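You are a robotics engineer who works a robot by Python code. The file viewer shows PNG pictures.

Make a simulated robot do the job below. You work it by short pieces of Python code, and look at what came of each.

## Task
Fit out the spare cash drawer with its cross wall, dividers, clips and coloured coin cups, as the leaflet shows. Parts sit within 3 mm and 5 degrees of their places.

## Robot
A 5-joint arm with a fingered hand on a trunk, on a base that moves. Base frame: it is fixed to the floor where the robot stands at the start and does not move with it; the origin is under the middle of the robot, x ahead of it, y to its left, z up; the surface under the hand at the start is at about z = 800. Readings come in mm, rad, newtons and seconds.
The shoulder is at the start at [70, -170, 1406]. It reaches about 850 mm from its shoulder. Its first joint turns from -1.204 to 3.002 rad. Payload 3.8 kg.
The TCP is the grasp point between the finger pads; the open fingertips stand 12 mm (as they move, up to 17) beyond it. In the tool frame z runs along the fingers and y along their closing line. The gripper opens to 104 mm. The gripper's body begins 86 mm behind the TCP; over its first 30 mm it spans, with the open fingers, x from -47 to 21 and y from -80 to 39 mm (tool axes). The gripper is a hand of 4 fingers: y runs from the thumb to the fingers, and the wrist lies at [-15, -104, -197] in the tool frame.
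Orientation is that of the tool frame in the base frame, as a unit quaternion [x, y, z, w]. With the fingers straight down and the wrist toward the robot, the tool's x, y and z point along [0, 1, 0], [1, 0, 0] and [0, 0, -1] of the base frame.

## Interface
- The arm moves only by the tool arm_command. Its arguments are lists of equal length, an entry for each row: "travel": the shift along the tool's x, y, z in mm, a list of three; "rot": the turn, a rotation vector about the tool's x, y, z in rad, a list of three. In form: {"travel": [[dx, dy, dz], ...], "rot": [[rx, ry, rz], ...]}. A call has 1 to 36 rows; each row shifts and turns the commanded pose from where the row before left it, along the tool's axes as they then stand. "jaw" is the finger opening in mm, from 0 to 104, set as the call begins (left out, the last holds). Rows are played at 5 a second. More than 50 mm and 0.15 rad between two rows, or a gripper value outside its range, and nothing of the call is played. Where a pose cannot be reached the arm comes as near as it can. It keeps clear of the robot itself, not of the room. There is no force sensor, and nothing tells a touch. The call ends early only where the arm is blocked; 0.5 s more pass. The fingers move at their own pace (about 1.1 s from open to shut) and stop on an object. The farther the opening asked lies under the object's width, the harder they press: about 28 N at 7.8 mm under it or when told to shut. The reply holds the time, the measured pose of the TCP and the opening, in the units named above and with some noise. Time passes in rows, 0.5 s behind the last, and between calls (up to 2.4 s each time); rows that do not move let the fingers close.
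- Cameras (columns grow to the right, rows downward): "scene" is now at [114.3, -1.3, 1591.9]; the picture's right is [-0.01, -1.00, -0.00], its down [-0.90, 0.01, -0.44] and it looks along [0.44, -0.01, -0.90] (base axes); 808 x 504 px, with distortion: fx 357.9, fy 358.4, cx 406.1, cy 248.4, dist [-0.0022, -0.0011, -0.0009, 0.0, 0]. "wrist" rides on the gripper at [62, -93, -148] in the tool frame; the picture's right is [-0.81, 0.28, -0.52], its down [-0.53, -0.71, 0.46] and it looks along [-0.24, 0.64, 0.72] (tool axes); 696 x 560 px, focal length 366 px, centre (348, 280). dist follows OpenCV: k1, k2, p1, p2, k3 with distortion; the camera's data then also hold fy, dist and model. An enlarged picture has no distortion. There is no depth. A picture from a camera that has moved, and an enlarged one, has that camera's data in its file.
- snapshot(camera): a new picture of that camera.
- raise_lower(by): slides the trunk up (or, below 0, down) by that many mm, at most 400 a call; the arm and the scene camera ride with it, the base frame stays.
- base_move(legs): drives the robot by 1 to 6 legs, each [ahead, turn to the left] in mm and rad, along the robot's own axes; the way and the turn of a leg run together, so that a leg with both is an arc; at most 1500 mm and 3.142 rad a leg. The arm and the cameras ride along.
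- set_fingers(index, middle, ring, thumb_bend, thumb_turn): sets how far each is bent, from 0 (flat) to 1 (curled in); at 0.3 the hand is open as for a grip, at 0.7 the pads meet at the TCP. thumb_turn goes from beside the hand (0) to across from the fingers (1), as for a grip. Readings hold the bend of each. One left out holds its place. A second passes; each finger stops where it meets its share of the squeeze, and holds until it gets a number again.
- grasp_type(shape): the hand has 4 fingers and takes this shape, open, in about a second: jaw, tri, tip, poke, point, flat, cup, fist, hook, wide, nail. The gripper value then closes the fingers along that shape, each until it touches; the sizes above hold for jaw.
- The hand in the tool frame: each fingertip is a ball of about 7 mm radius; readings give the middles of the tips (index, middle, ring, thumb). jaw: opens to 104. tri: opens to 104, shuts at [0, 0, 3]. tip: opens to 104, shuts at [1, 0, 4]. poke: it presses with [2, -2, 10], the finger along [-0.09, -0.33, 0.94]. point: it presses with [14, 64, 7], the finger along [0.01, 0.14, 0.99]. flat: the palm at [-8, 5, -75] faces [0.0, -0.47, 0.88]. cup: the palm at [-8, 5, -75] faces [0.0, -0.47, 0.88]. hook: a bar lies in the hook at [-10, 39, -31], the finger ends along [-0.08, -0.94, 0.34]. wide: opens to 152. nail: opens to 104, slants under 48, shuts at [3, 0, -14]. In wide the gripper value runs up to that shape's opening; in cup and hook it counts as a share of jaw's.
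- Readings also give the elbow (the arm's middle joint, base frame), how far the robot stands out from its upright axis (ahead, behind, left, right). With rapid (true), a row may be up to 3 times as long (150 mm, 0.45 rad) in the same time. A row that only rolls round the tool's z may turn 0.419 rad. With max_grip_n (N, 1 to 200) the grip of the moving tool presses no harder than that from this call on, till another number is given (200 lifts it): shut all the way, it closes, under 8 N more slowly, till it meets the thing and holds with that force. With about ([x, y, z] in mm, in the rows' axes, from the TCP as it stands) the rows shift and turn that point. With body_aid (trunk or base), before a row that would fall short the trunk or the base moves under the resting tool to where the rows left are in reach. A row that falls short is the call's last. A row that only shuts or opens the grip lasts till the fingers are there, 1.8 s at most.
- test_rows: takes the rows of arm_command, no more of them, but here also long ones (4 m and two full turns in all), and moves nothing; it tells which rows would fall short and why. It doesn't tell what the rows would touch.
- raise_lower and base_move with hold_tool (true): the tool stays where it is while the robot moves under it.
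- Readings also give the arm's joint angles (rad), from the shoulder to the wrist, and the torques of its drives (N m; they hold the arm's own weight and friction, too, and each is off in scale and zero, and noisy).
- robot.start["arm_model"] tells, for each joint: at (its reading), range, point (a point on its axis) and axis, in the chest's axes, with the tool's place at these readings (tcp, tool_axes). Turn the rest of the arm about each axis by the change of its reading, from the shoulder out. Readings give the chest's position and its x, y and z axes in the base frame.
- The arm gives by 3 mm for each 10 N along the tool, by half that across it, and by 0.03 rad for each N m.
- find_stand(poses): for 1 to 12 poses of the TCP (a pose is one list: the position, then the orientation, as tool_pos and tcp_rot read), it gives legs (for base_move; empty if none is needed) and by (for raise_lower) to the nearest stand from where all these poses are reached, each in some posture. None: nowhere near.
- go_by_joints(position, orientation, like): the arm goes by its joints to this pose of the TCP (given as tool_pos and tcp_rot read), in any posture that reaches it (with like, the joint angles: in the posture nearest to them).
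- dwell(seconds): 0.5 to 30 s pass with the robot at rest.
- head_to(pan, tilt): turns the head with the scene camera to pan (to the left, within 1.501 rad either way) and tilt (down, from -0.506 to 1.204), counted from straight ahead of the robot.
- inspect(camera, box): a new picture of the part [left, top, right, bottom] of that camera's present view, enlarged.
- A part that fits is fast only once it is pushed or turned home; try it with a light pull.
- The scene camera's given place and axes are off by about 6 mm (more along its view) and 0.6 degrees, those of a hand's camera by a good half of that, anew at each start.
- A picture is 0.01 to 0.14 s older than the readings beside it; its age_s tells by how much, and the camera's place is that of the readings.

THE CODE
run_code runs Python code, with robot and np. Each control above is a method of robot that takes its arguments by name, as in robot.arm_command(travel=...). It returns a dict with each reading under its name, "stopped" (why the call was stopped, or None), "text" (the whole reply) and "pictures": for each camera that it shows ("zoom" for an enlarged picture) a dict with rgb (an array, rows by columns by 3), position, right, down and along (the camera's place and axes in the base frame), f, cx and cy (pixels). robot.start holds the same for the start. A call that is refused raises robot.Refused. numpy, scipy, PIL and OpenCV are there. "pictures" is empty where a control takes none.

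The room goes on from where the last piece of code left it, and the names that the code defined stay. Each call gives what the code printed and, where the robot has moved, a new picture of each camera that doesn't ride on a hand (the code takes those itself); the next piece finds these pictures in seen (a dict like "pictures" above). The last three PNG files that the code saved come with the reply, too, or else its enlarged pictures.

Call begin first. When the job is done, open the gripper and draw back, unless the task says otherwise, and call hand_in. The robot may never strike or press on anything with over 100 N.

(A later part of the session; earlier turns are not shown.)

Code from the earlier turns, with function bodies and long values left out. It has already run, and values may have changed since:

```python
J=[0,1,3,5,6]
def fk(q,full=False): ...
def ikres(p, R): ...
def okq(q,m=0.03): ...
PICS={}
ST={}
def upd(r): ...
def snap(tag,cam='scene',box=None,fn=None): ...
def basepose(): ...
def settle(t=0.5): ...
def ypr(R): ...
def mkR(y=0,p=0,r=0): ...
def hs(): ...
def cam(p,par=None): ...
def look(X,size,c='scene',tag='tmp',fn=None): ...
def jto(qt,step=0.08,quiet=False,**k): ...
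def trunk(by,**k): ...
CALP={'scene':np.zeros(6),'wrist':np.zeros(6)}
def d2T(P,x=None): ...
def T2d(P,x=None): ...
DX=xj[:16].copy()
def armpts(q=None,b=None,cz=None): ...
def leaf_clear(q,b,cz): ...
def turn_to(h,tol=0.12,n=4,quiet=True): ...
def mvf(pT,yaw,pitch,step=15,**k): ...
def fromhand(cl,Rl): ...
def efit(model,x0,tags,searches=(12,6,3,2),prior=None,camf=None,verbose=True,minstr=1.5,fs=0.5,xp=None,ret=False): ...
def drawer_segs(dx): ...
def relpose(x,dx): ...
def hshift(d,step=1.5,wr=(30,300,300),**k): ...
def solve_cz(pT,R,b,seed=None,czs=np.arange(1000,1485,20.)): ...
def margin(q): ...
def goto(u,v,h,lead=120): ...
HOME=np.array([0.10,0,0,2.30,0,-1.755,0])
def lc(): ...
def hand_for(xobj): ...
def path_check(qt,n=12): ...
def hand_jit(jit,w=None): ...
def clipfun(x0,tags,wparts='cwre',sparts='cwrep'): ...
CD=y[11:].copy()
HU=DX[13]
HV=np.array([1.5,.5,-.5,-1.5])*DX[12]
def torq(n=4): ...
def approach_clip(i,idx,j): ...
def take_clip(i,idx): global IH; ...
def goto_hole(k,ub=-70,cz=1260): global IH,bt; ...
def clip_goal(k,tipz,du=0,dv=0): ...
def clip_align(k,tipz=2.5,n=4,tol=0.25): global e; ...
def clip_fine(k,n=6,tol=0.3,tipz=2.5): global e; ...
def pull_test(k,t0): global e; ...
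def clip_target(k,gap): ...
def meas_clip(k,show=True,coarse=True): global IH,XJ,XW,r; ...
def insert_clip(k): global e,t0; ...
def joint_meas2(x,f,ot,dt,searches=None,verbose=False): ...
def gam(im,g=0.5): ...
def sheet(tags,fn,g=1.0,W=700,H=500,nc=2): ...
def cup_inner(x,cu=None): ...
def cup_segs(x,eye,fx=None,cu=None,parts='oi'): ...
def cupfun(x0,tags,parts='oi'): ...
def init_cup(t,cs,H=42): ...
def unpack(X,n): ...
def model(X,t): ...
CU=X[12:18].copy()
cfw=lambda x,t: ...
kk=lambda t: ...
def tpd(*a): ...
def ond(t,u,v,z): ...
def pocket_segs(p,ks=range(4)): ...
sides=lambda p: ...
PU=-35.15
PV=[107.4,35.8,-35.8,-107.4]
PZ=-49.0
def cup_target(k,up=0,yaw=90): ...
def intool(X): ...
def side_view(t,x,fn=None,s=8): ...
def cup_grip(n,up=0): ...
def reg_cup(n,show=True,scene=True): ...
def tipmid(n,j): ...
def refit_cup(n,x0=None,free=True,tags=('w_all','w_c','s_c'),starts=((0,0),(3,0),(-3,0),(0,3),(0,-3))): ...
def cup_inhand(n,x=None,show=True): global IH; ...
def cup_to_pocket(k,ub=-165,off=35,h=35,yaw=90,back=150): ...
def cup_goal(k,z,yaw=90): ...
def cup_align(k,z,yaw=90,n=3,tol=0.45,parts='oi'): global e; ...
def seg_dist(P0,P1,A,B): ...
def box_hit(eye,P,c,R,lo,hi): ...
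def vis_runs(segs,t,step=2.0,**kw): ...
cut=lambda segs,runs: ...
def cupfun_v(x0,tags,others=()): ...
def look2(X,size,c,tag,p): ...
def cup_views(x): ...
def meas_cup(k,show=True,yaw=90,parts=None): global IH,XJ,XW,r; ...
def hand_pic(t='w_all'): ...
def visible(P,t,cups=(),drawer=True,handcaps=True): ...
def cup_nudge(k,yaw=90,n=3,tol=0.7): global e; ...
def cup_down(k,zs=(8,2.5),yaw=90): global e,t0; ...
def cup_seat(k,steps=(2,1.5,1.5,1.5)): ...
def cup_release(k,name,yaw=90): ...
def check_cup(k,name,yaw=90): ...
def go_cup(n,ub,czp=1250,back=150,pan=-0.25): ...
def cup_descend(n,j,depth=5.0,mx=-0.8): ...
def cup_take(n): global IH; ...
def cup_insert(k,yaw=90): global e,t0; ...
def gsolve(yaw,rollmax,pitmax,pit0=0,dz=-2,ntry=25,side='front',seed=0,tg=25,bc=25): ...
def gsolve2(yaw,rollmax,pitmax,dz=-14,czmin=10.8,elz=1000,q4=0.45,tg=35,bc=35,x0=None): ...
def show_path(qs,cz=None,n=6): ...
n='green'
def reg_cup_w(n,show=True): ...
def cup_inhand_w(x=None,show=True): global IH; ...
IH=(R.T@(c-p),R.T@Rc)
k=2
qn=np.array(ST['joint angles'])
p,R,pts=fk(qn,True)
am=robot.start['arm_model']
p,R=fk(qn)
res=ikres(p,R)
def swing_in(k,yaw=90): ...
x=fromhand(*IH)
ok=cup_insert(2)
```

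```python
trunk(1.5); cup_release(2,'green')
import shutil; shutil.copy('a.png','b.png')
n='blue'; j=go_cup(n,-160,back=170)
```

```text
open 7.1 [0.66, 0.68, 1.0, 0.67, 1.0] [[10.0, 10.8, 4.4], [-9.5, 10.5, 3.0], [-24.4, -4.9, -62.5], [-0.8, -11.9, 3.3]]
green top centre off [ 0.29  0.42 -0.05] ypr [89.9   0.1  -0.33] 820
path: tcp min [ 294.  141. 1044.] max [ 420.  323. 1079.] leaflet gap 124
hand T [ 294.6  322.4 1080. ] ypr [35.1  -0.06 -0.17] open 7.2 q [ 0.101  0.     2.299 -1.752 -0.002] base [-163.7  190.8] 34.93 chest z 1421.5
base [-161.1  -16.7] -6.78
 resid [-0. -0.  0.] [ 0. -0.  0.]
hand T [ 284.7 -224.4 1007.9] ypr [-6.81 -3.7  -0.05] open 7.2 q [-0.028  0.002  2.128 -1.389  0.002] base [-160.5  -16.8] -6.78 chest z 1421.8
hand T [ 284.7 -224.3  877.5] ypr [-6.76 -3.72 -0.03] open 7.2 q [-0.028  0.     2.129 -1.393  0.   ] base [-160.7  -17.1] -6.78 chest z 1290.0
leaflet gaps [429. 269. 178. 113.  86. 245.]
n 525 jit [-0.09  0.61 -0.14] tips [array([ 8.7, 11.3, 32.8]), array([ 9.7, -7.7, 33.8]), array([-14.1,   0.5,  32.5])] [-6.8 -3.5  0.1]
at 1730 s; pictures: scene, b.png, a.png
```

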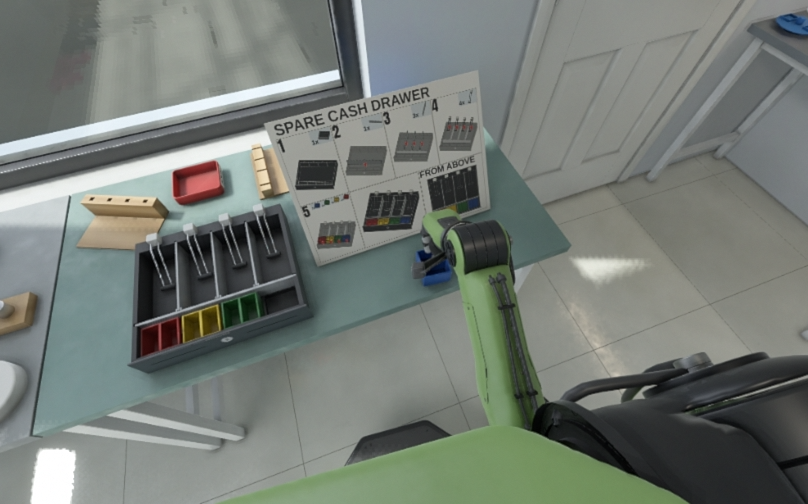

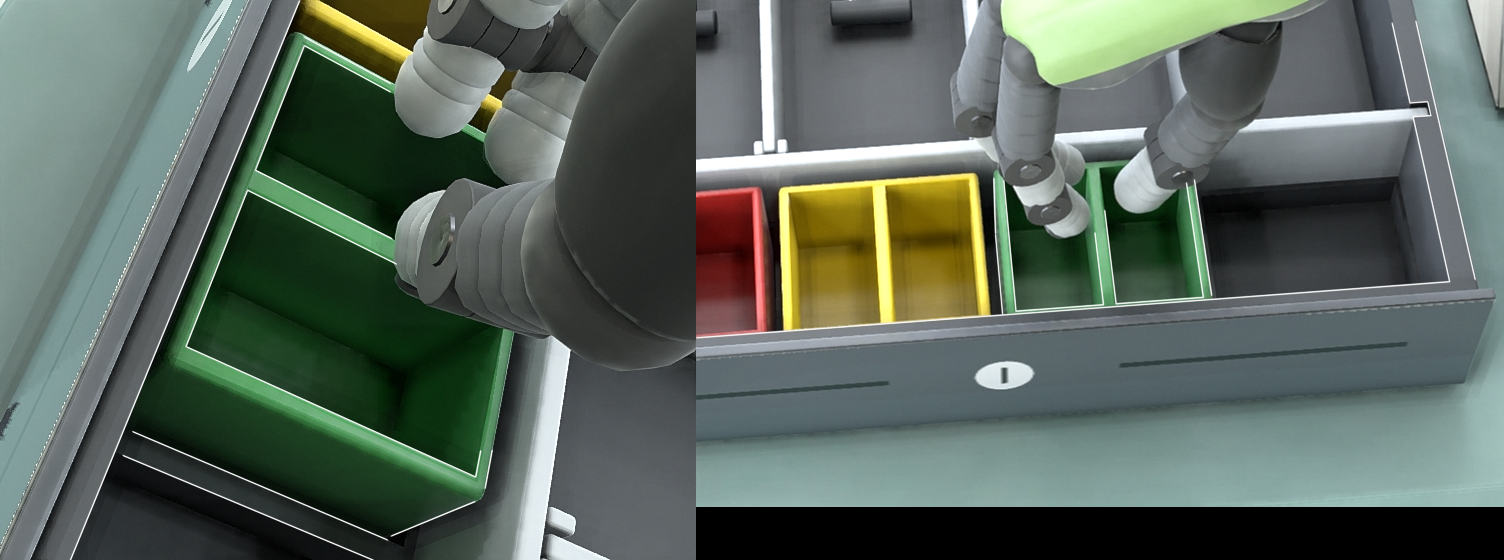

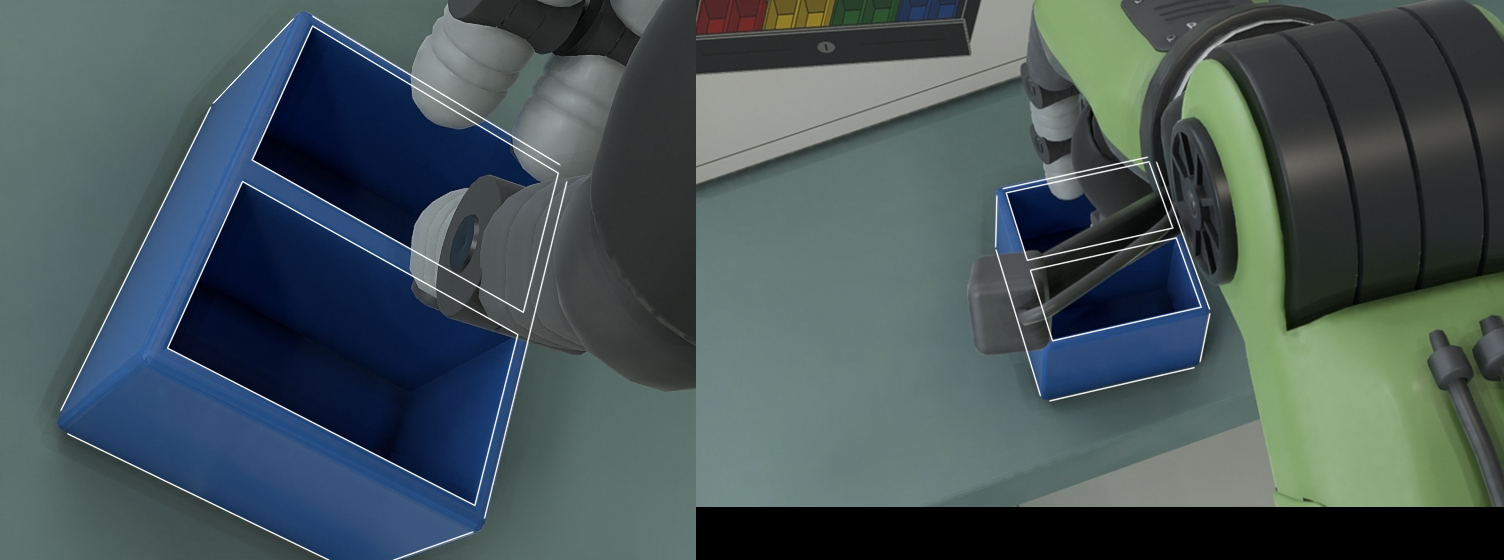

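```python
j=cup_descend(n,j,depth=5.2,mx=-0.6)
m=tipmid(n,j)
if abs(m[0]+0.6)<1.6 and -6.5<m[2]<-4.0: x=cup_take(n)
```

```text
n 543 jit [-0.24  1.42  0.34] tips [array([11. ,  9.5, 30.7]), array([12. , -9.5, 31.7]), array([-11.7,  -1.3,  30.3])] [-6.9 -3.9 -0.1]
n 488 jit [-0.39  0.99 -0.15] tips [array([10.4,  9.6,  9.7]), array([11.4, -9.4, 10.8]), array([-12.4,  -1.2,   9.3])] [-6.9 -3.9 -0.1]
mid [-0.15  -0.55   9.775]
n 428 jit [-0.46  1.22  0.18] tips [array([10.4, 10.3, -5.2]), array([10. , -8.1, -5. ]), array([-12.4,  -0.5,  -5.7])] [-6.9 -4.  -0.1]
mid [-1.1  0.3 -5.4]
open 0.9 [0.69, 0.7, 1.0, 0.69, 1.0] [[8.1, 7.0, 4.8], [-7.9, 6.8, 3.8], [-24.4, -5.6, -65.3], [-0.7, -8.2, 2.7]]
open 1.3 [0.7, 0.7, 1.0, 0.69, 1.0] [[8.8, 5.9, 3.5], [-9.2, 6.5, 3.5], [-26.6, -3.5, -65.1], [-0.1, -7.6, 2.2]]
n 415 cup [ 287.2 -226.   858.    -4.7    0.3    2.4] change [ 1.1 -0.   2.7  2.1  0.3  2.5]
 tips [array([ 6. ,  8.7, -6.7]), array([ 5.9, -9.2, -5.8]), array([-7.9,  0.4, -6. ])] 1.3
at 1738 s; pictures: scene, a.png
```

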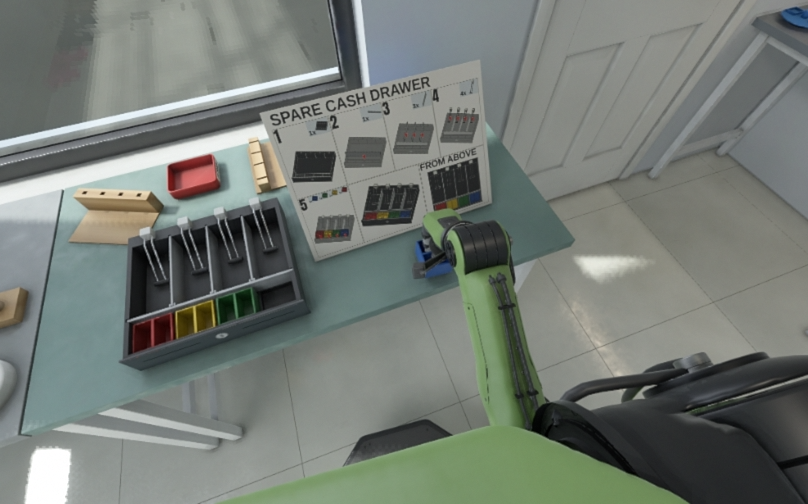

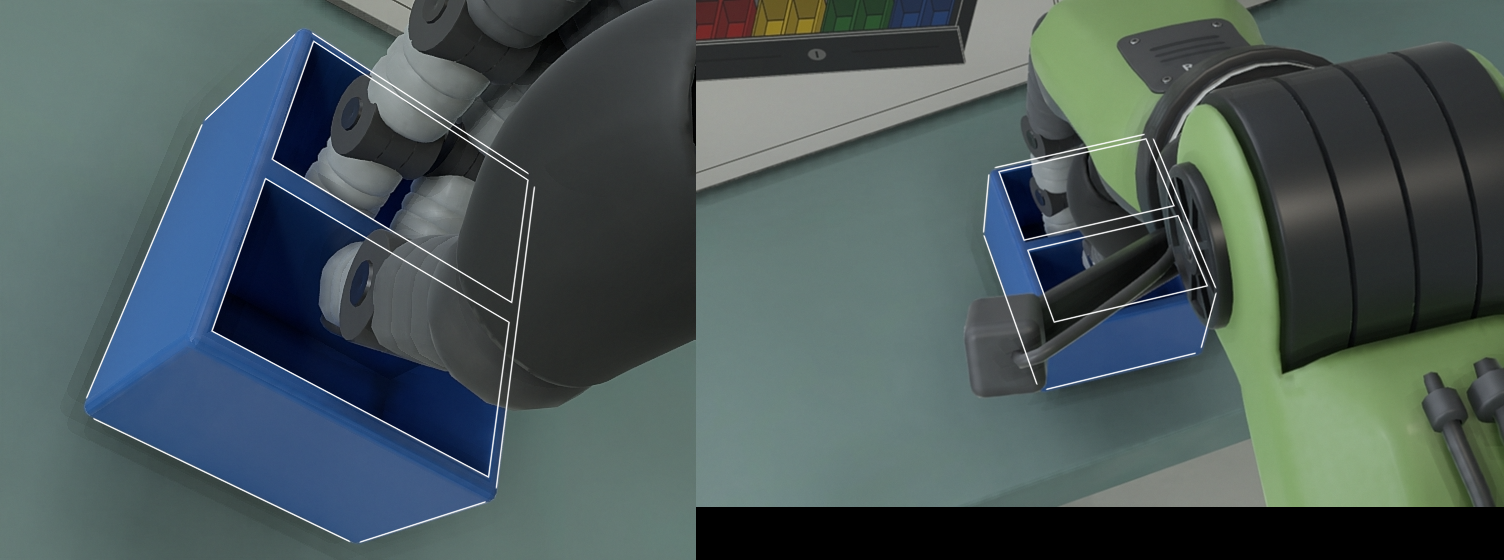

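```python
k=3
trunk(1440-ST['chest position'][2])
upd(robot.base_move(legs=[[-130.0,0.0]])); settle()
goto(-165,192+PV[k]+35,35,lead=100)
x=cup_inhand(n,show=False)
czq=swing_in(3)
x=fromhand(*IH); trunk(915-x[2]); e=meas_cup(k); lc()
```

```text
base [-165.5  120. ] 34.99
n 398 cup [ 309.1  261.3 1028.7   36.5   -0.7    3.2] change [-0.  -0.2 -0.4 -0.5 -0.9  0.7]
 tips [array([ 5.9,  9.1, -7.1]), array([ 7.4, -7.5, -5.7]), array([-8.9,  0.6, -6.1])] 0.0
1232 [-0.902  1.843  2.039  0.071  1.072] 0.25020139534097185 [88.435 -3.505 -3.328] [282. 129.  90. 100.  72. 133.] [ 0.12 -0.09  0.09]
path: tcp min [ 307.   59. 1009.] max [ 407.  261. 1062.] leaflet gap 77
hand T [ 312.6   84.4 1056.6] ypr [88.35 -3.65 -2.95] open 0.7 q [-0.901  1.845  2.035  0.079  1.077] base [-164.6  120.4] 34.98 chest z 1439.5
n 396 cup [ 313.6   84.3 1058.7   88.8    0.7   -0.4] change [ 0.4  0.3 -0.  -1.   0.7 -0.2]
 tips [array([ 5.3,  8.1, -6.7]), array([ 7.3, -7. , -5.6]), array([-8.3,  1.2, -4.6])] 0.7
bottom [ 2.22  0.56 65.45] top [ 1.85  1.09 57.43] ypr [88.97  0.72 -0.53] n 312 1251 jit [-0.3 -1.2 -0.6] drawer [347.7  191.77] s [12.  2.  4.]
leaflet gaps [322. 160. 121. 130.  97. 164.]
at 1764 s; pictures: scene, a.png
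```

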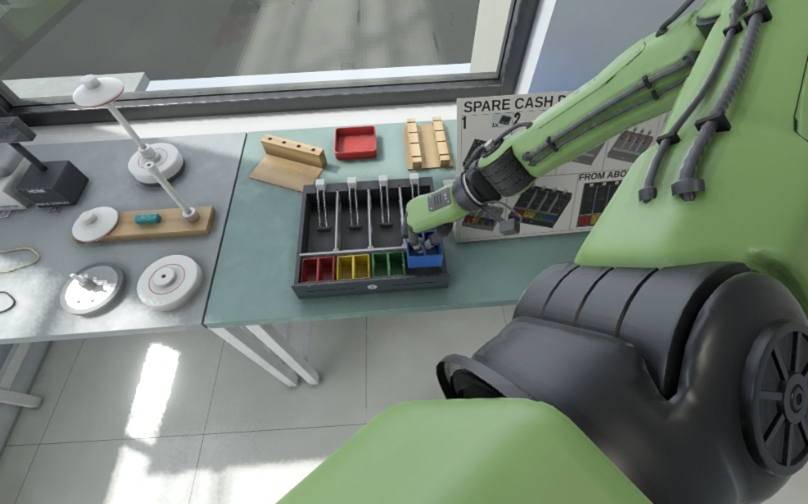

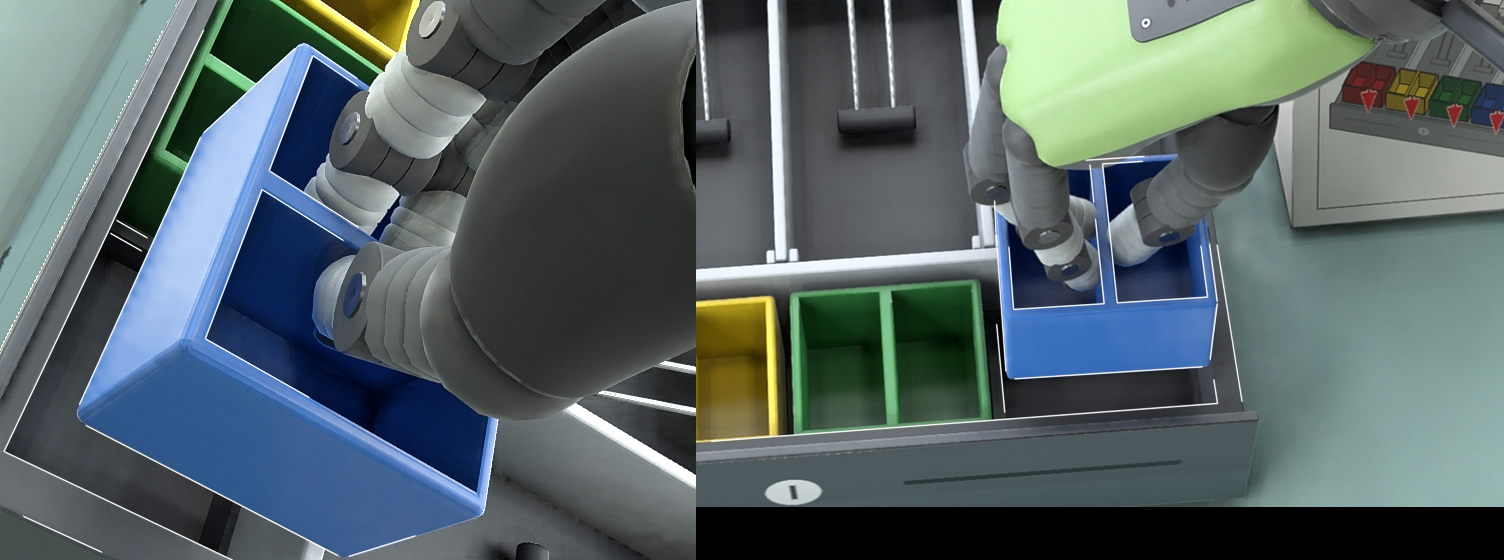

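```python
cup_align(k,62,n=2,tol=0.7)
if max(abs(e[0]),abs(e[1]))<1.1:
    ok=cup_insert(3); print(ok); lc()
```

```text
mv6 trunk -2.9 resid [-0. -0.] [ 0. -0. -0.] marg 0.25
bottom [-0.58 -0.25 62.35] top [-0.45 -1.07 54.32] ypr [90.78 -1.14  0.16] n 300 1228 jit [ 0.2 -0.3 -0.4] drawer [347.64 191.75] s [12.  3.  5.]
 mv6 trunk -0.6 resid [-0. -0.] [ 0. -0. -0.] marg 0.25
bottom [-1.26 -0.61 62.16] top [-0.15  0.03 54.12] ypr [90.07  0.89  1.57] n 297 1241 jit [ 0.1  0.1 -0.2] drawer [347.63 191.85] s [12.  1.  3.]
at 1768 s; pictures: scene, a.png
```

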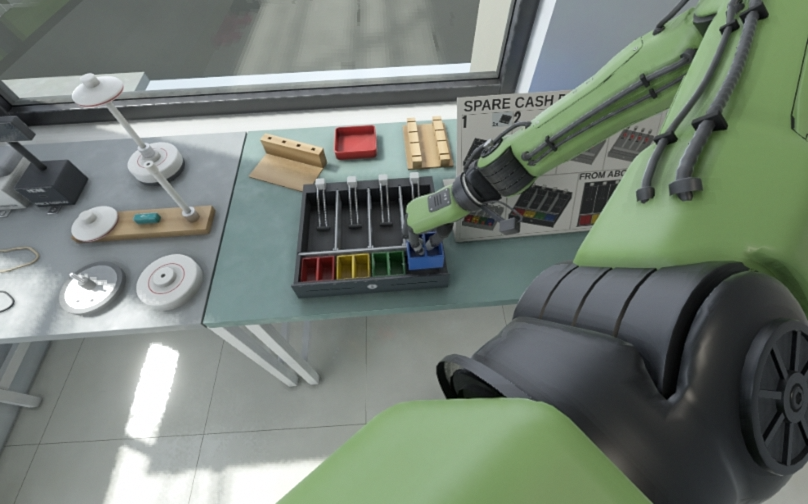

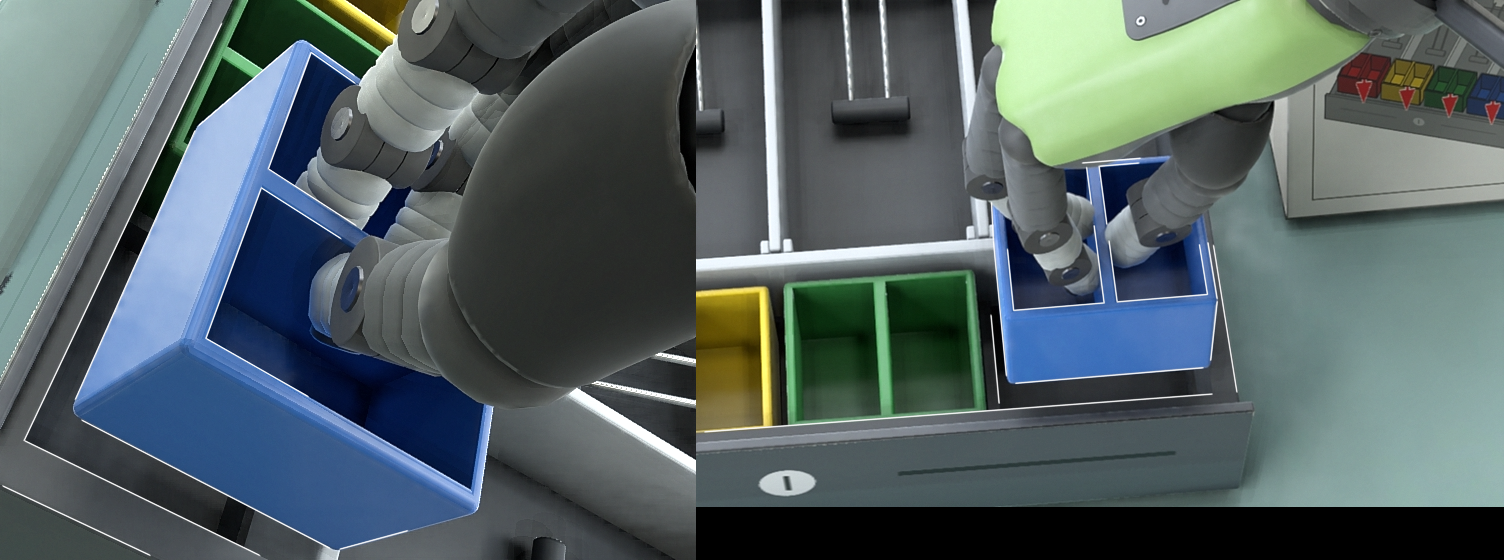

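```python
cup_nudge(k,n=2,tol=0.8)
if max(abs(e[0]),abs(e[1]))<1.2:
    ok=cup_insert(3); print(ok); lc()
```

```text
mv6 trunk -0.7 resid [-0. -0.] [ 0. -0. -0.] marg 0.25
bottom [ 0.09  0.02 62.88] top [ 1.28  0.62 54.84] ypr [90.09  0.84  1.68] n 297 1251 jit [-1.3 -0.7 -0.4] drawer [347.76 191.75] s [12.  2.  4.]
[ 0.29  0.09 -0.05  0.   -0.04]
bottom [ 1.06  0.42 15.46] top [1.39 0.87 7.44] ypr [89.52  0.62  0.46] n 151 973 jit [ 0.1  0.5 -0. ] drawer [347.79 191.72] s [13.  1.  2.]
 mv6 trunk 0.6 resid [0. 0.] [-0.  0.  0.] marg 0.25
bottom [ 0.25  0.35 15.13] top [0.57 0.81 7.11] ypr [89.55  0.65  0.44] n 144 965 jit [-0.3  0.1 -0.5] drawer [347.78 191.73] s [12.  1.  2.]
[-0.03  0.3   0.1  -0.03 -0.06]
bottom [-0.02 -0.27  8.29] top [0.43 0.14 0.27] ypr [91.35  0.56  0.65] n 135 894 jit [ 0.1 -0.7  0.5] drawer [347.72 191.77] s [13.  1.  3.]
[-0.02  0.15  0.09 -0.01 -0.02]
2 [-0.86  0.1   0.06 -0.19 -0.08] [ -35.7 -107.8  -11. ]
bottom [0.35 0.44 0.31] top [ 0.37  0.44 -7.71] ypr [90.72 -0.01  0.04] n 139 788 jit [ 0.4 -0.4  0.5] drawer [347.83 191.78] s [12.  1.  3.]
True
leaflet gaps [281. 128.  90. 100.  73. 132.]
at 1783 s; pictures: scene, a.png
```

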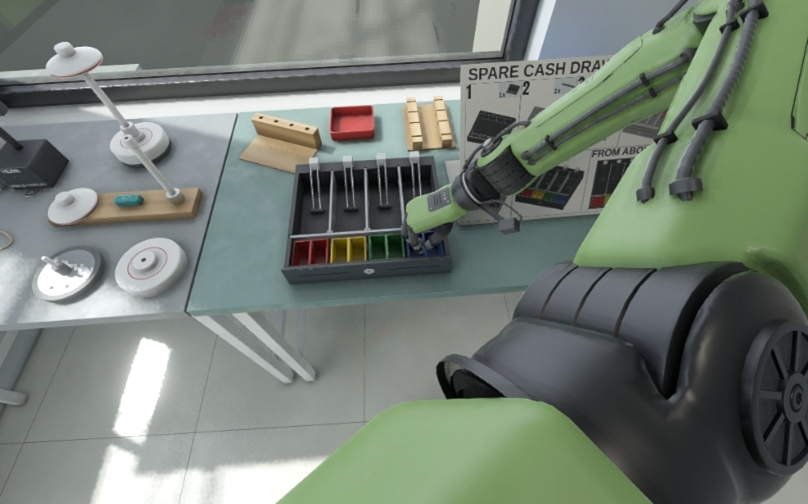

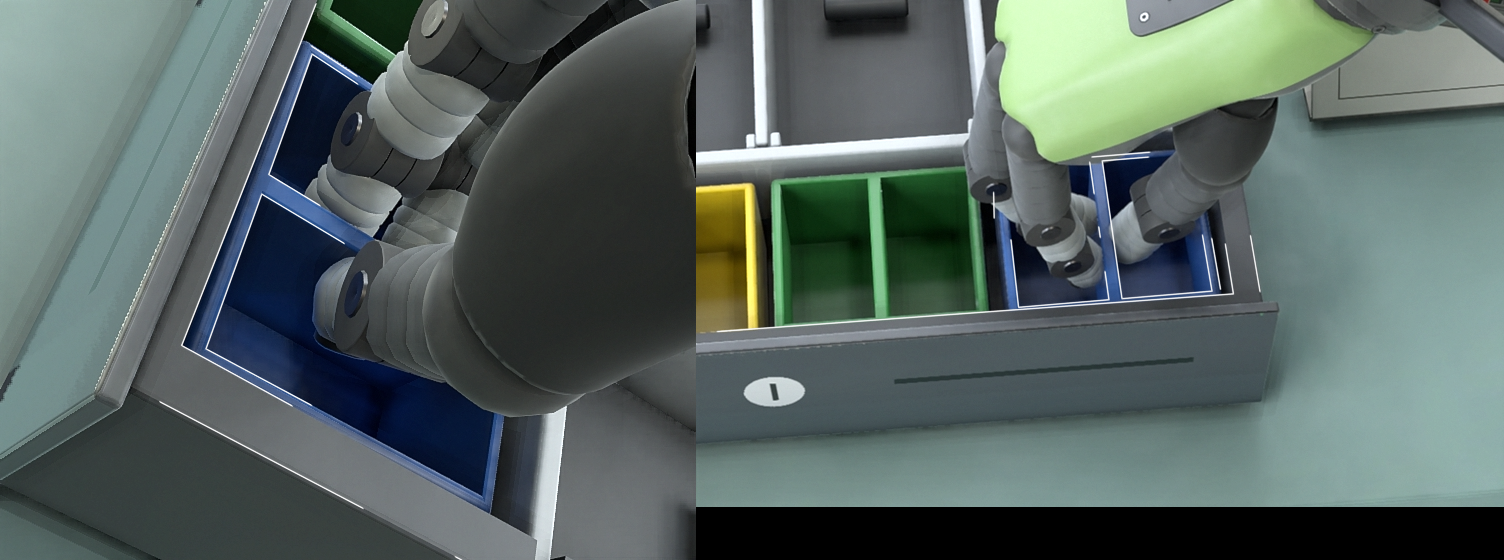

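```python
cup_release(3,'blue'); shutil.copy('a.png','b.png')
trunk(1420-ST['chest position'][2])
P,l=path_check(HOME.copy()); assert P[:,2].min()>960 and l>25
jto(HOME.copy())
upd(robot.base_move(legs=[[-120.0,0.0]])); settle()
goto(-100,40,0,lead=100); upd(robot.head_to(pan=0.3,tilt=1.0)); settle(); lc()
look(d2T([60,0,0]),520,'scene',tag='FIN',fn='a.png')
```

```text
open 6.0 [0.67, 0.68, 1.0, 0.68, 1.0] [[7.5, 10.2, 4.7], [-7.8, 10.9, 2.9], [-26.6, -3.5, -65.1], [-0.7, -10.7, 2.8]]
blue top centre off [0.06 0.66 0.79] ypr [89.95  0.14 -0.15] 777
path: tcp min [ 294.   66. 1035.] max [ 415.  253. 1075.] leaflet gap 77
hand T [ 293.2  252.5 1074.6] ypr [35.15  0.01 -0.17] open 5.9 q [ 0.099  0.     2.3   -1.752 -0.003] base [-164.7  120.6] 34.98 chest z 1418.0
base [-100.8   40.1] 0.04
leaflet gaps [377. 304. 213. 147. 125. 280.]
at 1810 s; pictures: scene, b.png, a.png
```

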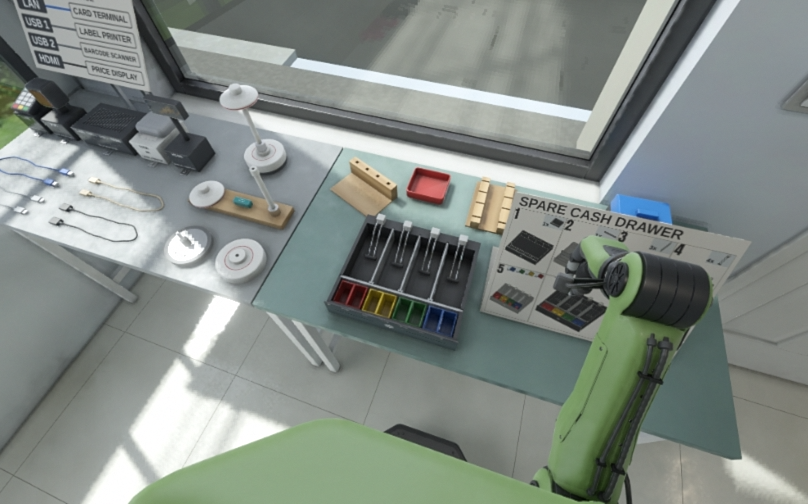

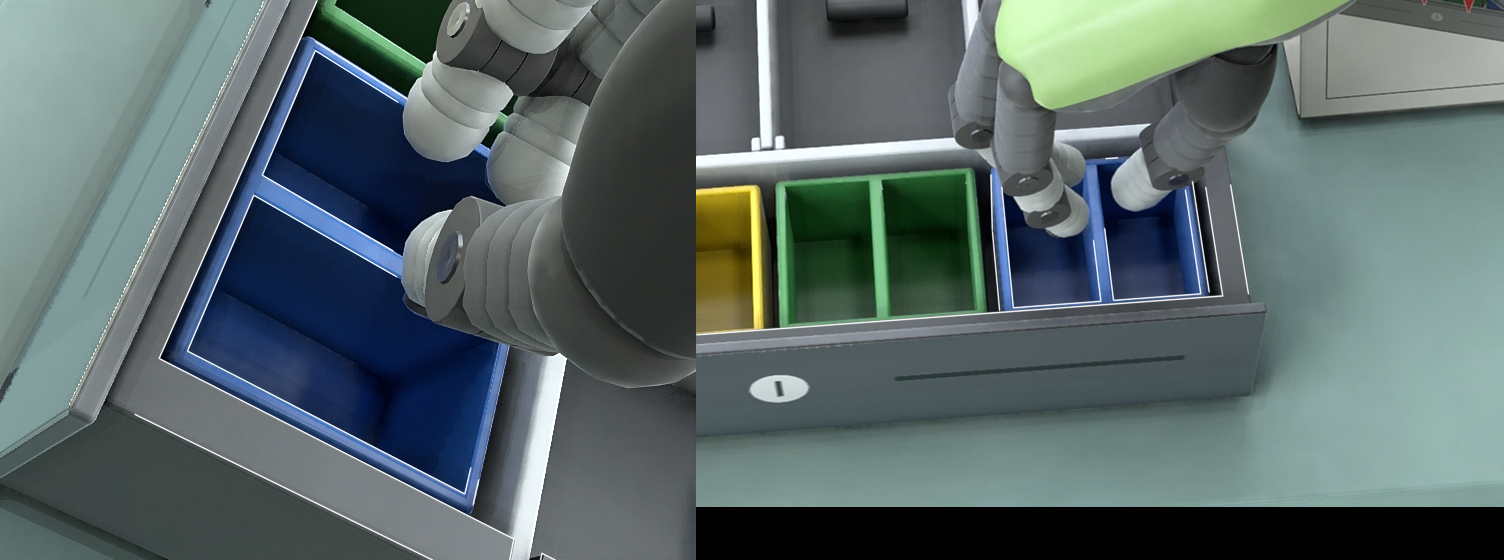

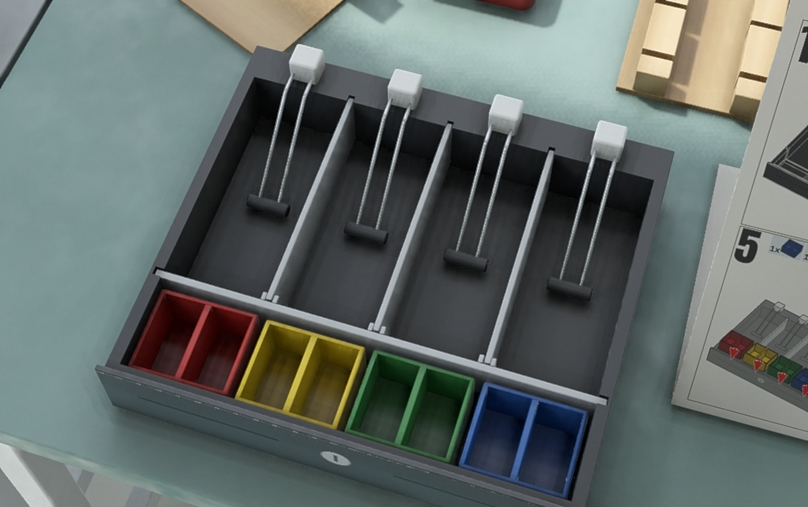

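```python
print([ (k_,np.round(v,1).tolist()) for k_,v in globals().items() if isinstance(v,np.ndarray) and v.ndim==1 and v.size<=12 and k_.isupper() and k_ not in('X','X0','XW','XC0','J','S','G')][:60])
w=snap('w_all','wrist'); s=snap('s_all','scene'); tags=[]
for i_,P in enumerate([[0,100,0],[0,-100,0],[170,90,0],[170,-90,0]]):
    for cm,p in(('wrist',w),('scene',s)):
        if look2(d2T(P),170,cm,'Z%s%d'%(cm[0],i_),p) is not None: tags.append('Z%s%d'%(cm[0],i_))
print(tags); sheet([t for t in tags if t[1]=='w'],'a.png',g=0.8); sheet([t for t in tags if t[1]=='s'],'b.png',g=0.8)
```

```text
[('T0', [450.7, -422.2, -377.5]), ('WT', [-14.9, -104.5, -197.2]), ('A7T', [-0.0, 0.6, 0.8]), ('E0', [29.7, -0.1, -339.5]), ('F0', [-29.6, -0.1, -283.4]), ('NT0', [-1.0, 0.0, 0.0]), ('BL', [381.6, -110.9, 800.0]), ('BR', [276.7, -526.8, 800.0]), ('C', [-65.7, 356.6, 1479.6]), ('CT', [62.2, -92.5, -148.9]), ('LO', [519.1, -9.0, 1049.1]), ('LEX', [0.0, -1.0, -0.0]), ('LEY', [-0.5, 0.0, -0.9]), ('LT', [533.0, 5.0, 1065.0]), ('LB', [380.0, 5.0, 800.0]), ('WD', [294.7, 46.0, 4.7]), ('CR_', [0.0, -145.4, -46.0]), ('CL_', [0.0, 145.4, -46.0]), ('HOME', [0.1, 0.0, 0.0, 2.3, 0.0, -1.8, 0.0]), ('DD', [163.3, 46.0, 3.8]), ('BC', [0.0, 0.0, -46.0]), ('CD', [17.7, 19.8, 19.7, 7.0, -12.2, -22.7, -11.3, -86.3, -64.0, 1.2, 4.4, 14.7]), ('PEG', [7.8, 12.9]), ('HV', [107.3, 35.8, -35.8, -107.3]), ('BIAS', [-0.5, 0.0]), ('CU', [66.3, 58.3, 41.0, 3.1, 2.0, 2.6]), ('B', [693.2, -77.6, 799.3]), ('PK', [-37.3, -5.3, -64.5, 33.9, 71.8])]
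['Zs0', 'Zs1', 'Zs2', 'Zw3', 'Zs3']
at 1810 s; pictures: a.png, b.png
```

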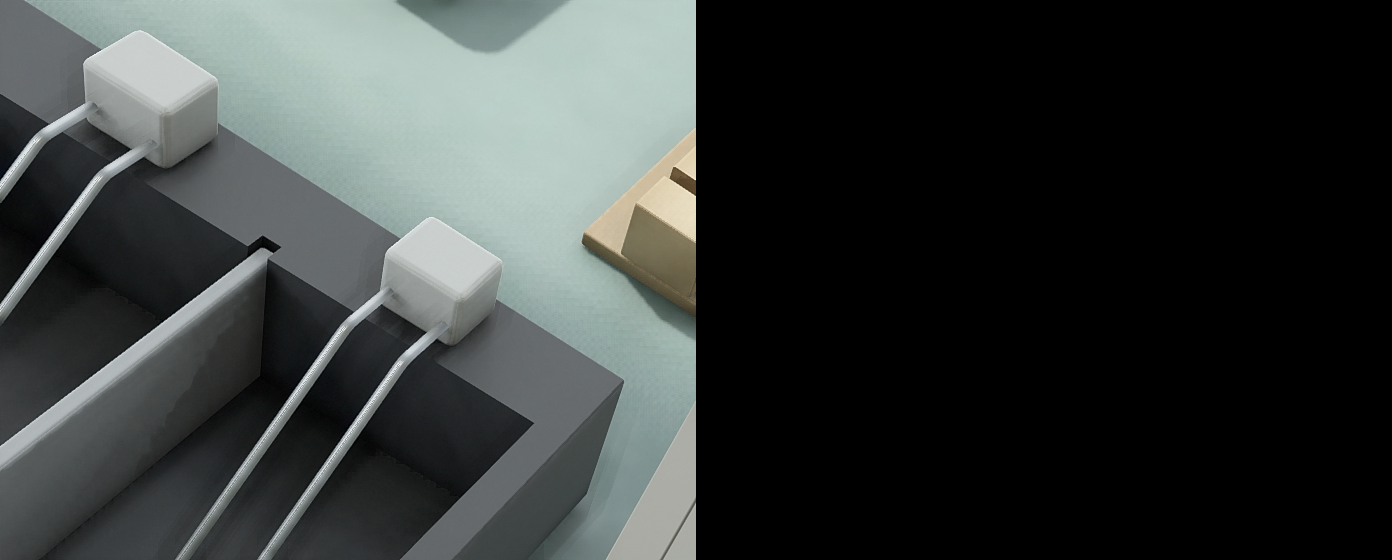

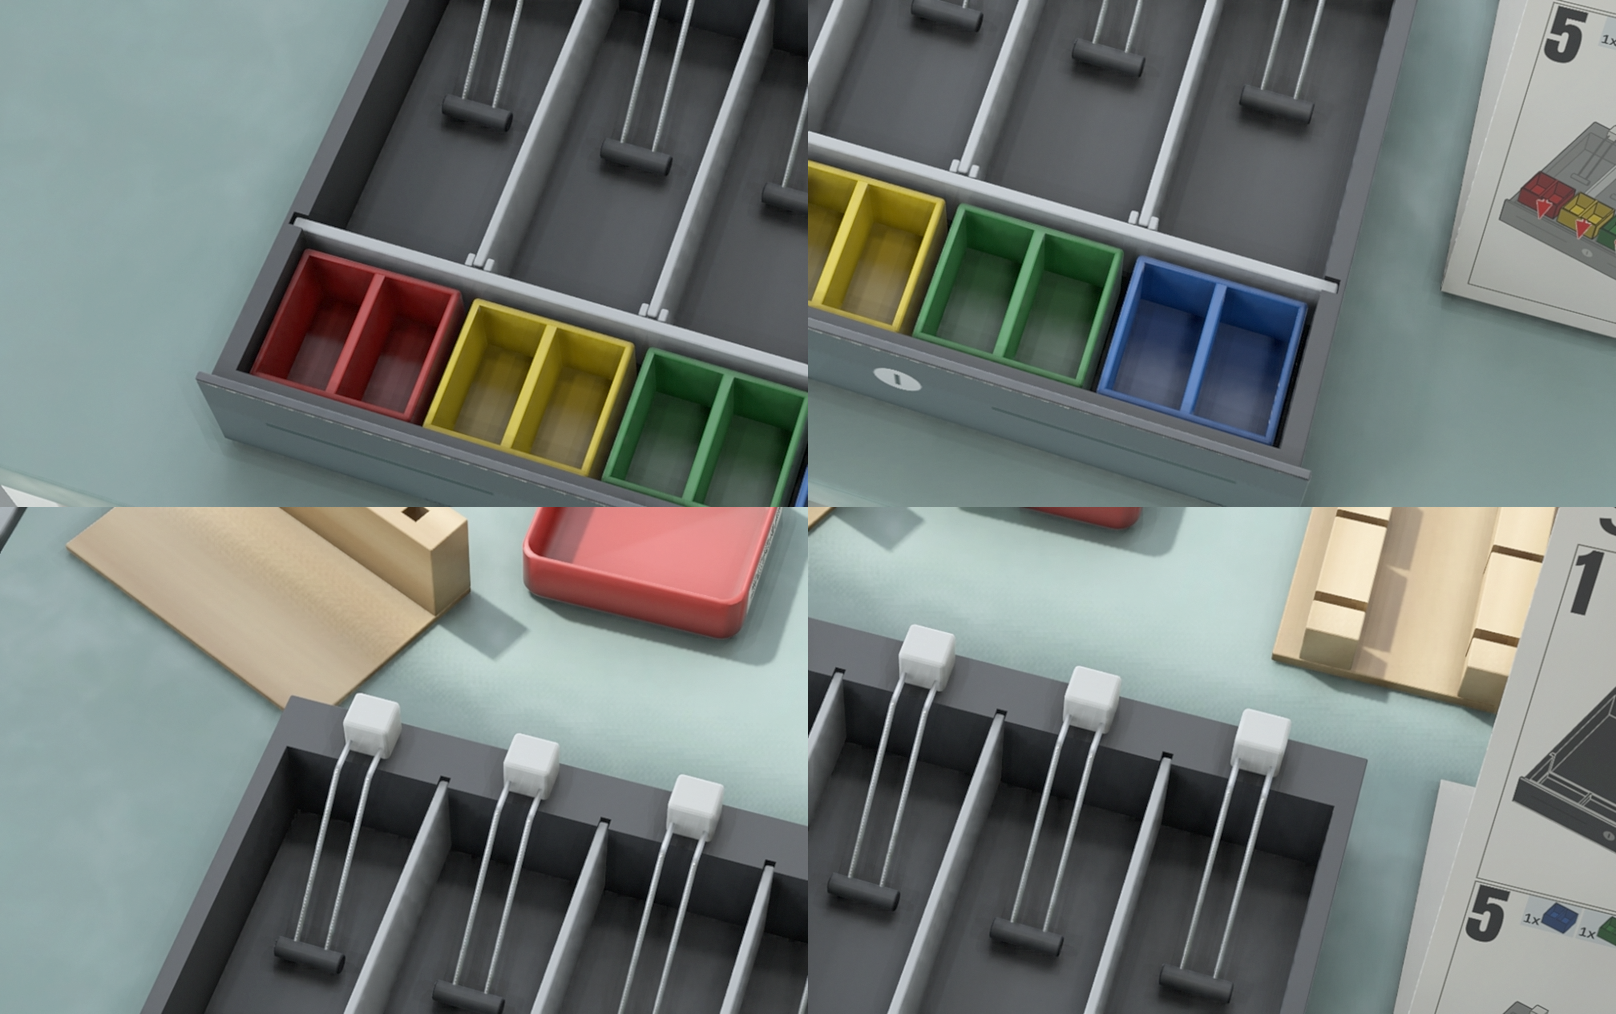

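```python
st=['Zs0','Zs1','Zs2','Zs3']
ds=drawer_segs(DX[:3]); dx=efit(lambda x,t:drawer_segs(x),DX[:3],st,searches=(5,3,2),prior=[2,2,.5]); print('drawer',dx.round(2),'was',DX[:3].round(2))
for k_,nm in enumerate(['red','yel','green','blue']):
    x=cup_target(k_); tg=['Zs0','Zs1']; f=cupfun(x,tg,'i')
    X,m=efit(lambda x_,t:f(x_,t),x,tg,searches=(6,3,2),prior=[3,3,.7,3,1,1],verbose=False,ret=True); r_=relpose(X,dx); print(nm,(r_[:3]-[PU,PV[k_],PZ+CU[2]]).round(1),r_[3:].round(1),m)
for k_ in range(4):
    x=np.r_[d2T([HU,HV[k_],CD[2]]),DX[2],1.7,0]; tg=['Zs2','Zs3']; f=clipfun(x,tg,sparts='cwre')
    X,m=efit(lambda x_,t:f(x_,t),x,tg,searches=(4,3,2),prior=[3,3,.7,3,1,1],verbose=False,ret=True); r_=relpose(X,dx); print('clip',k_,(r_[:3]-[HU,HV[k_],CD[2]]).round(1),r_[3:].round(1),m)
import linecache
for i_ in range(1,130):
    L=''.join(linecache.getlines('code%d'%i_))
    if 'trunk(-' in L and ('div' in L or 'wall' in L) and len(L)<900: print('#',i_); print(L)
```

```text
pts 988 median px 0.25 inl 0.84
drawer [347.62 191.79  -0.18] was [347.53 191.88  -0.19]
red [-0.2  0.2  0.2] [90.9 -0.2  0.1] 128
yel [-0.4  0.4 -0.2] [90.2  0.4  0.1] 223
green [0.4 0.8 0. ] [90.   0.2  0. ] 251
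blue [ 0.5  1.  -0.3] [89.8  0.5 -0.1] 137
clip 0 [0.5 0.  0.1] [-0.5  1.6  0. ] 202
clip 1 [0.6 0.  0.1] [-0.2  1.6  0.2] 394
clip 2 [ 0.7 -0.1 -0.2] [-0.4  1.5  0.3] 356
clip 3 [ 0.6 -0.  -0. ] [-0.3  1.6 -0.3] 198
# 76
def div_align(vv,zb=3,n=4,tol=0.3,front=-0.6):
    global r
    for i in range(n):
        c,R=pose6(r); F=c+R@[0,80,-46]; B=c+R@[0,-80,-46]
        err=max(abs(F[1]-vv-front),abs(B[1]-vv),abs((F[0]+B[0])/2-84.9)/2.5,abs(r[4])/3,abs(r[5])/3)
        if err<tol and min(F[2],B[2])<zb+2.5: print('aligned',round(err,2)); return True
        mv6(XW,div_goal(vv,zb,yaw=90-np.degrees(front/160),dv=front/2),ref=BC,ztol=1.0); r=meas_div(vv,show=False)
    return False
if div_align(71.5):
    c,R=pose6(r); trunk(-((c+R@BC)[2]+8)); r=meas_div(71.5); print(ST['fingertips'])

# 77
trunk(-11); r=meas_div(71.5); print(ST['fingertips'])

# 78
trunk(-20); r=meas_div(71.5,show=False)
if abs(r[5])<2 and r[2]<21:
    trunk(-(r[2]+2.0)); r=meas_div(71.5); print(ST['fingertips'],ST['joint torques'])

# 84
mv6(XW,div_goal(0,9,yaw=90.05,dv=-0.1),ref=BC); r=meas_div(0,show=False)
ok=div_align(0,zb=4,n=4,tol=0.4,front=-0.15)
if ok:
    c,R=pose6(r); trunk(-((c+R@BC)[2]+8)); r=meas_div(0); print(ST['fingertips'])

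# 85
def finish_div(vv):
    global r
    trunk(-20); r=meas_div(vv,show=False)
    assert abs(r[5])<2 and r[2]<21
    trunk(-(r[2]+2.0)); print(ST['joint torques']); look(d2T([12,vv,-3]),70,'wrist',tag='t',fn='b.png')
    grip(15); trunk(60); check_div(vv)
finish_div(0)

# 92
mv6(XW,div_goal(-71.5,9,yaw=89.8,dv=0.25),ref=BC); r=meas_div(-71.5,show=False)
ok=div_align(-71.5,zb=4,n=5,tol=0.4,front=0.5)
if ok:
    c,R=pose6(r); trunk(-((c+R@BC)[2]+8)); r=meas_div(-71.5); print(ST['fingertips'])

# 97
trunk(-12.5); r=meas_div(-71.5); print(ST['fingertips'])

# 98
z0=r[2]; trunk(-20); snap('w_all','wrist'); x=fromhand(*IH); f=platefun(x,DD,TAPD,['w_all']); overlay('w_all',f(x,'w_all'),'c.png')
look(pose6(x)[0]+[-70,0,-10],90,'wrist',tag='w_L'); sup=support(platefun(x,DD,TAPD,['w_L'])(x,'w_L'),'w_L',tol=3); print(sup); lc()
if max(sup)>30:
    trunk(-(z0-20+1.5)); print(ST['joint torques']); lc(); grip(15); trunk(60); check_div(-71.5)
at 1810 s; pictures: none, as the robot has not moved
```

```python
upd(robot.base_move(legs=[[-130.0,0.0]])); settle()
goto(-100,346,0,lead=110); upd(robot.head_to(pan=-0.3,tilt=0.95))
upd(robot.grasp_type(shape='poke')); settle(); print(ST['fingertips'],ST['bend'],ST['opening'])
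def aim_at(P):
    b=basepose(); d=np.array(P[:2])-b[:2]; h=np.degrees(np.arctan2(d[1],d[0])+np.arcsin(152/np.linalg.norm(d))); turn_to(h,tol=0.15); settle(); return np.degrees(basepose()[2])
def reg_drawer(P):
    w=snap('w_all','wrist'); tg=['w_all']
    for i_,Q in enumerate([T2d(P),[170,T2d(P)[1]+35,0],[0,140,0]]):
        if look2(d2T(Q),130,'wrist','w_r%d'%i_,w) is not None: tg.append('w_r%d'%i_)
    ds=drawer_segs(DX[:3]); cf=lambda x,t:cam(PICS[t],CALP['wrist']+x); best=None
    for S_ in((6,3,2),(14,7,3,2)):
        j,m=efit(lambda x,t:ds,np.zeros(6),tg,searches=S_,prior=[.7]*3+[.001]*3,camf=cf,verbose=False,ret=True)
        if best is None or m>best[1]: best=(j,m)
    p,R=hand_jit(best[0]); tip=T2d(p+R@np.array(ST['fingertips'][0])); print(' tip centre',tip.round(1),'n',best[1],'jit',best[0][:3].round(1)); return tip
Pd=np.array([85,71.5,-2.]); P=d2T(Pd); h=aim_at(P)
ti=np.array(ST['fingertips'][0]); R=mkR(h,0,0)
mvf(P+[0,0,7+25+ST['chest position'][2]-1280]-R@ti,h,0); trunk(1280-ST['chest position'][2]); hs()
tip=reg_drawer(P); sheet(['w_r0'],'a.png',nc=1); look(P+[0,0,20],150,'scene',fn='b.png')
```

```text
base [-99.4 344.2] -0.06
[[2.4, 2.1, 2.8], [-9.9, -4.6, -46.6], [-24.7, -6.7, -55.8], [6.9, -3.0, -40.9]] [0.7, 0.93, 0.95, 1.0, 1.0] 0.3
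 resid [-0.  0. -0.] [-0. -0. -0.]
hand T [ 434.9  258.4 1030.1] ypr [ 7.68 -0.01 -0.38] open 0.3 q [ 0.187  0.005  1.99  -1.529 -0.002] base [-99. 345.] 7.66 chest z 1418.4
hand T [434.8 258.1 891.9] ypr [ 7.66 -0.02 -0.32] open 0.3 q [ 0.185  0.005  1.991 -1.529 -0.002] base [-98.8 346.8] 7.66 chest z 1280.9
 tip centre [85.2 69.6 29.9] n 636 jit [-0.9  0.2 -1.4]
at 1840 s; pictures: scene, a.png, b.png
```

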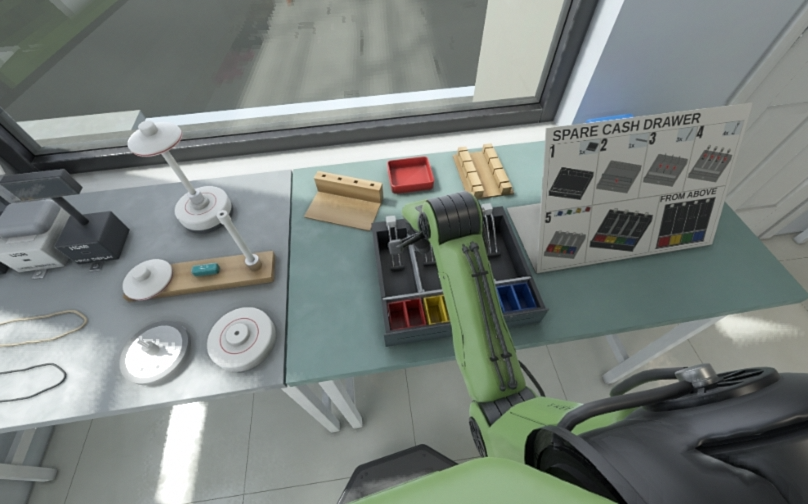

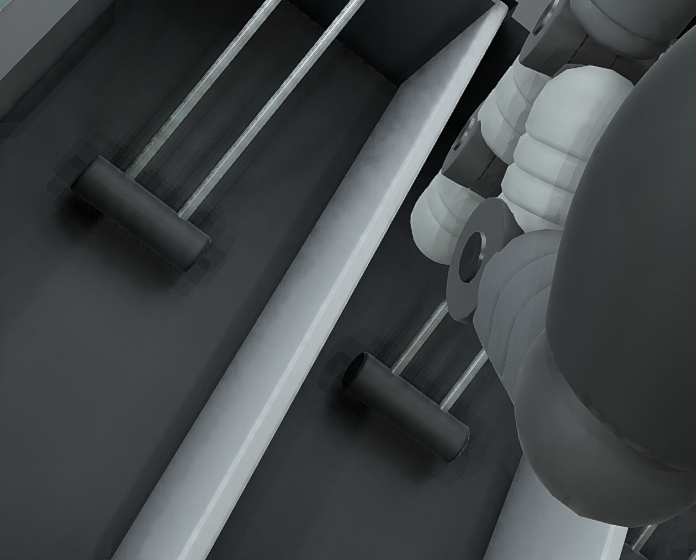

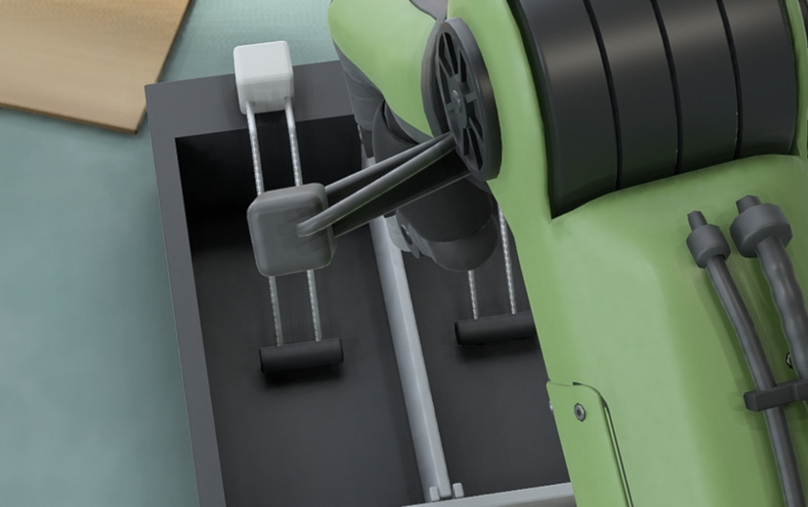

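```python
def press(Pd,tip,axis):
    P=d2T(Pd)
    for i in range(3):
        d=Pd[:2]-tip[:2]
        if abs(d[axis])<0.7: break
        hshift([d[0],d[1],-3],2); tip=reg_drawer(P)
    trunk(-(tip[2]-(Pd[2]+7+2.0))); t0=torq(3); tip=reg_drawer(P)
    if abs(tip[axis]-Pd[axis])>1.4: print('off, not pressing'); trunk(25); return False
    down=0
    for i in range(7):
        s=3 if i==0 else 1.5
        trunk(-s); down+=s; d=torq(2)-t0; print('  down',down,d[[0,2]],ST['fingertips'][0])
        if d[0]<-5.2: break
    tip=reg_drawer(P); shutil.copy('a.png','c.png'); sheet(['w_r0'],'a.png',nc=1)
    trunk(down+25); return True
press(Pd,tip,1)
```

```text
tip centre [85.6 71.4 26.5] n 622 jit [ 0.9  0.  -0.5]
 tip centre [85.5 71.4  6.5] n 605 jit [-0.5 -0.1 -0.6]
  down 3 [-0.17 -0.01] [2.6, -0.2, 3.3]
  down 4.5 [-1.98 -1.33] [1.6, -0.2, 3.7]
  down 6.0 [-3.14 -2.15] [2.6, 1.2, 3.2]
  down 7.5 [-4.74 -2.82] [1.9, 0.3, 3.1]
  down 9.0 [-6.   -3.71] [1.9, 0.0, 2.3]
 tip centre [87.3 71.5  4.6] n 615 jit [-0.6  0.3  0.5]
at 1856 s; pictures: scene, c.png, a.png
```

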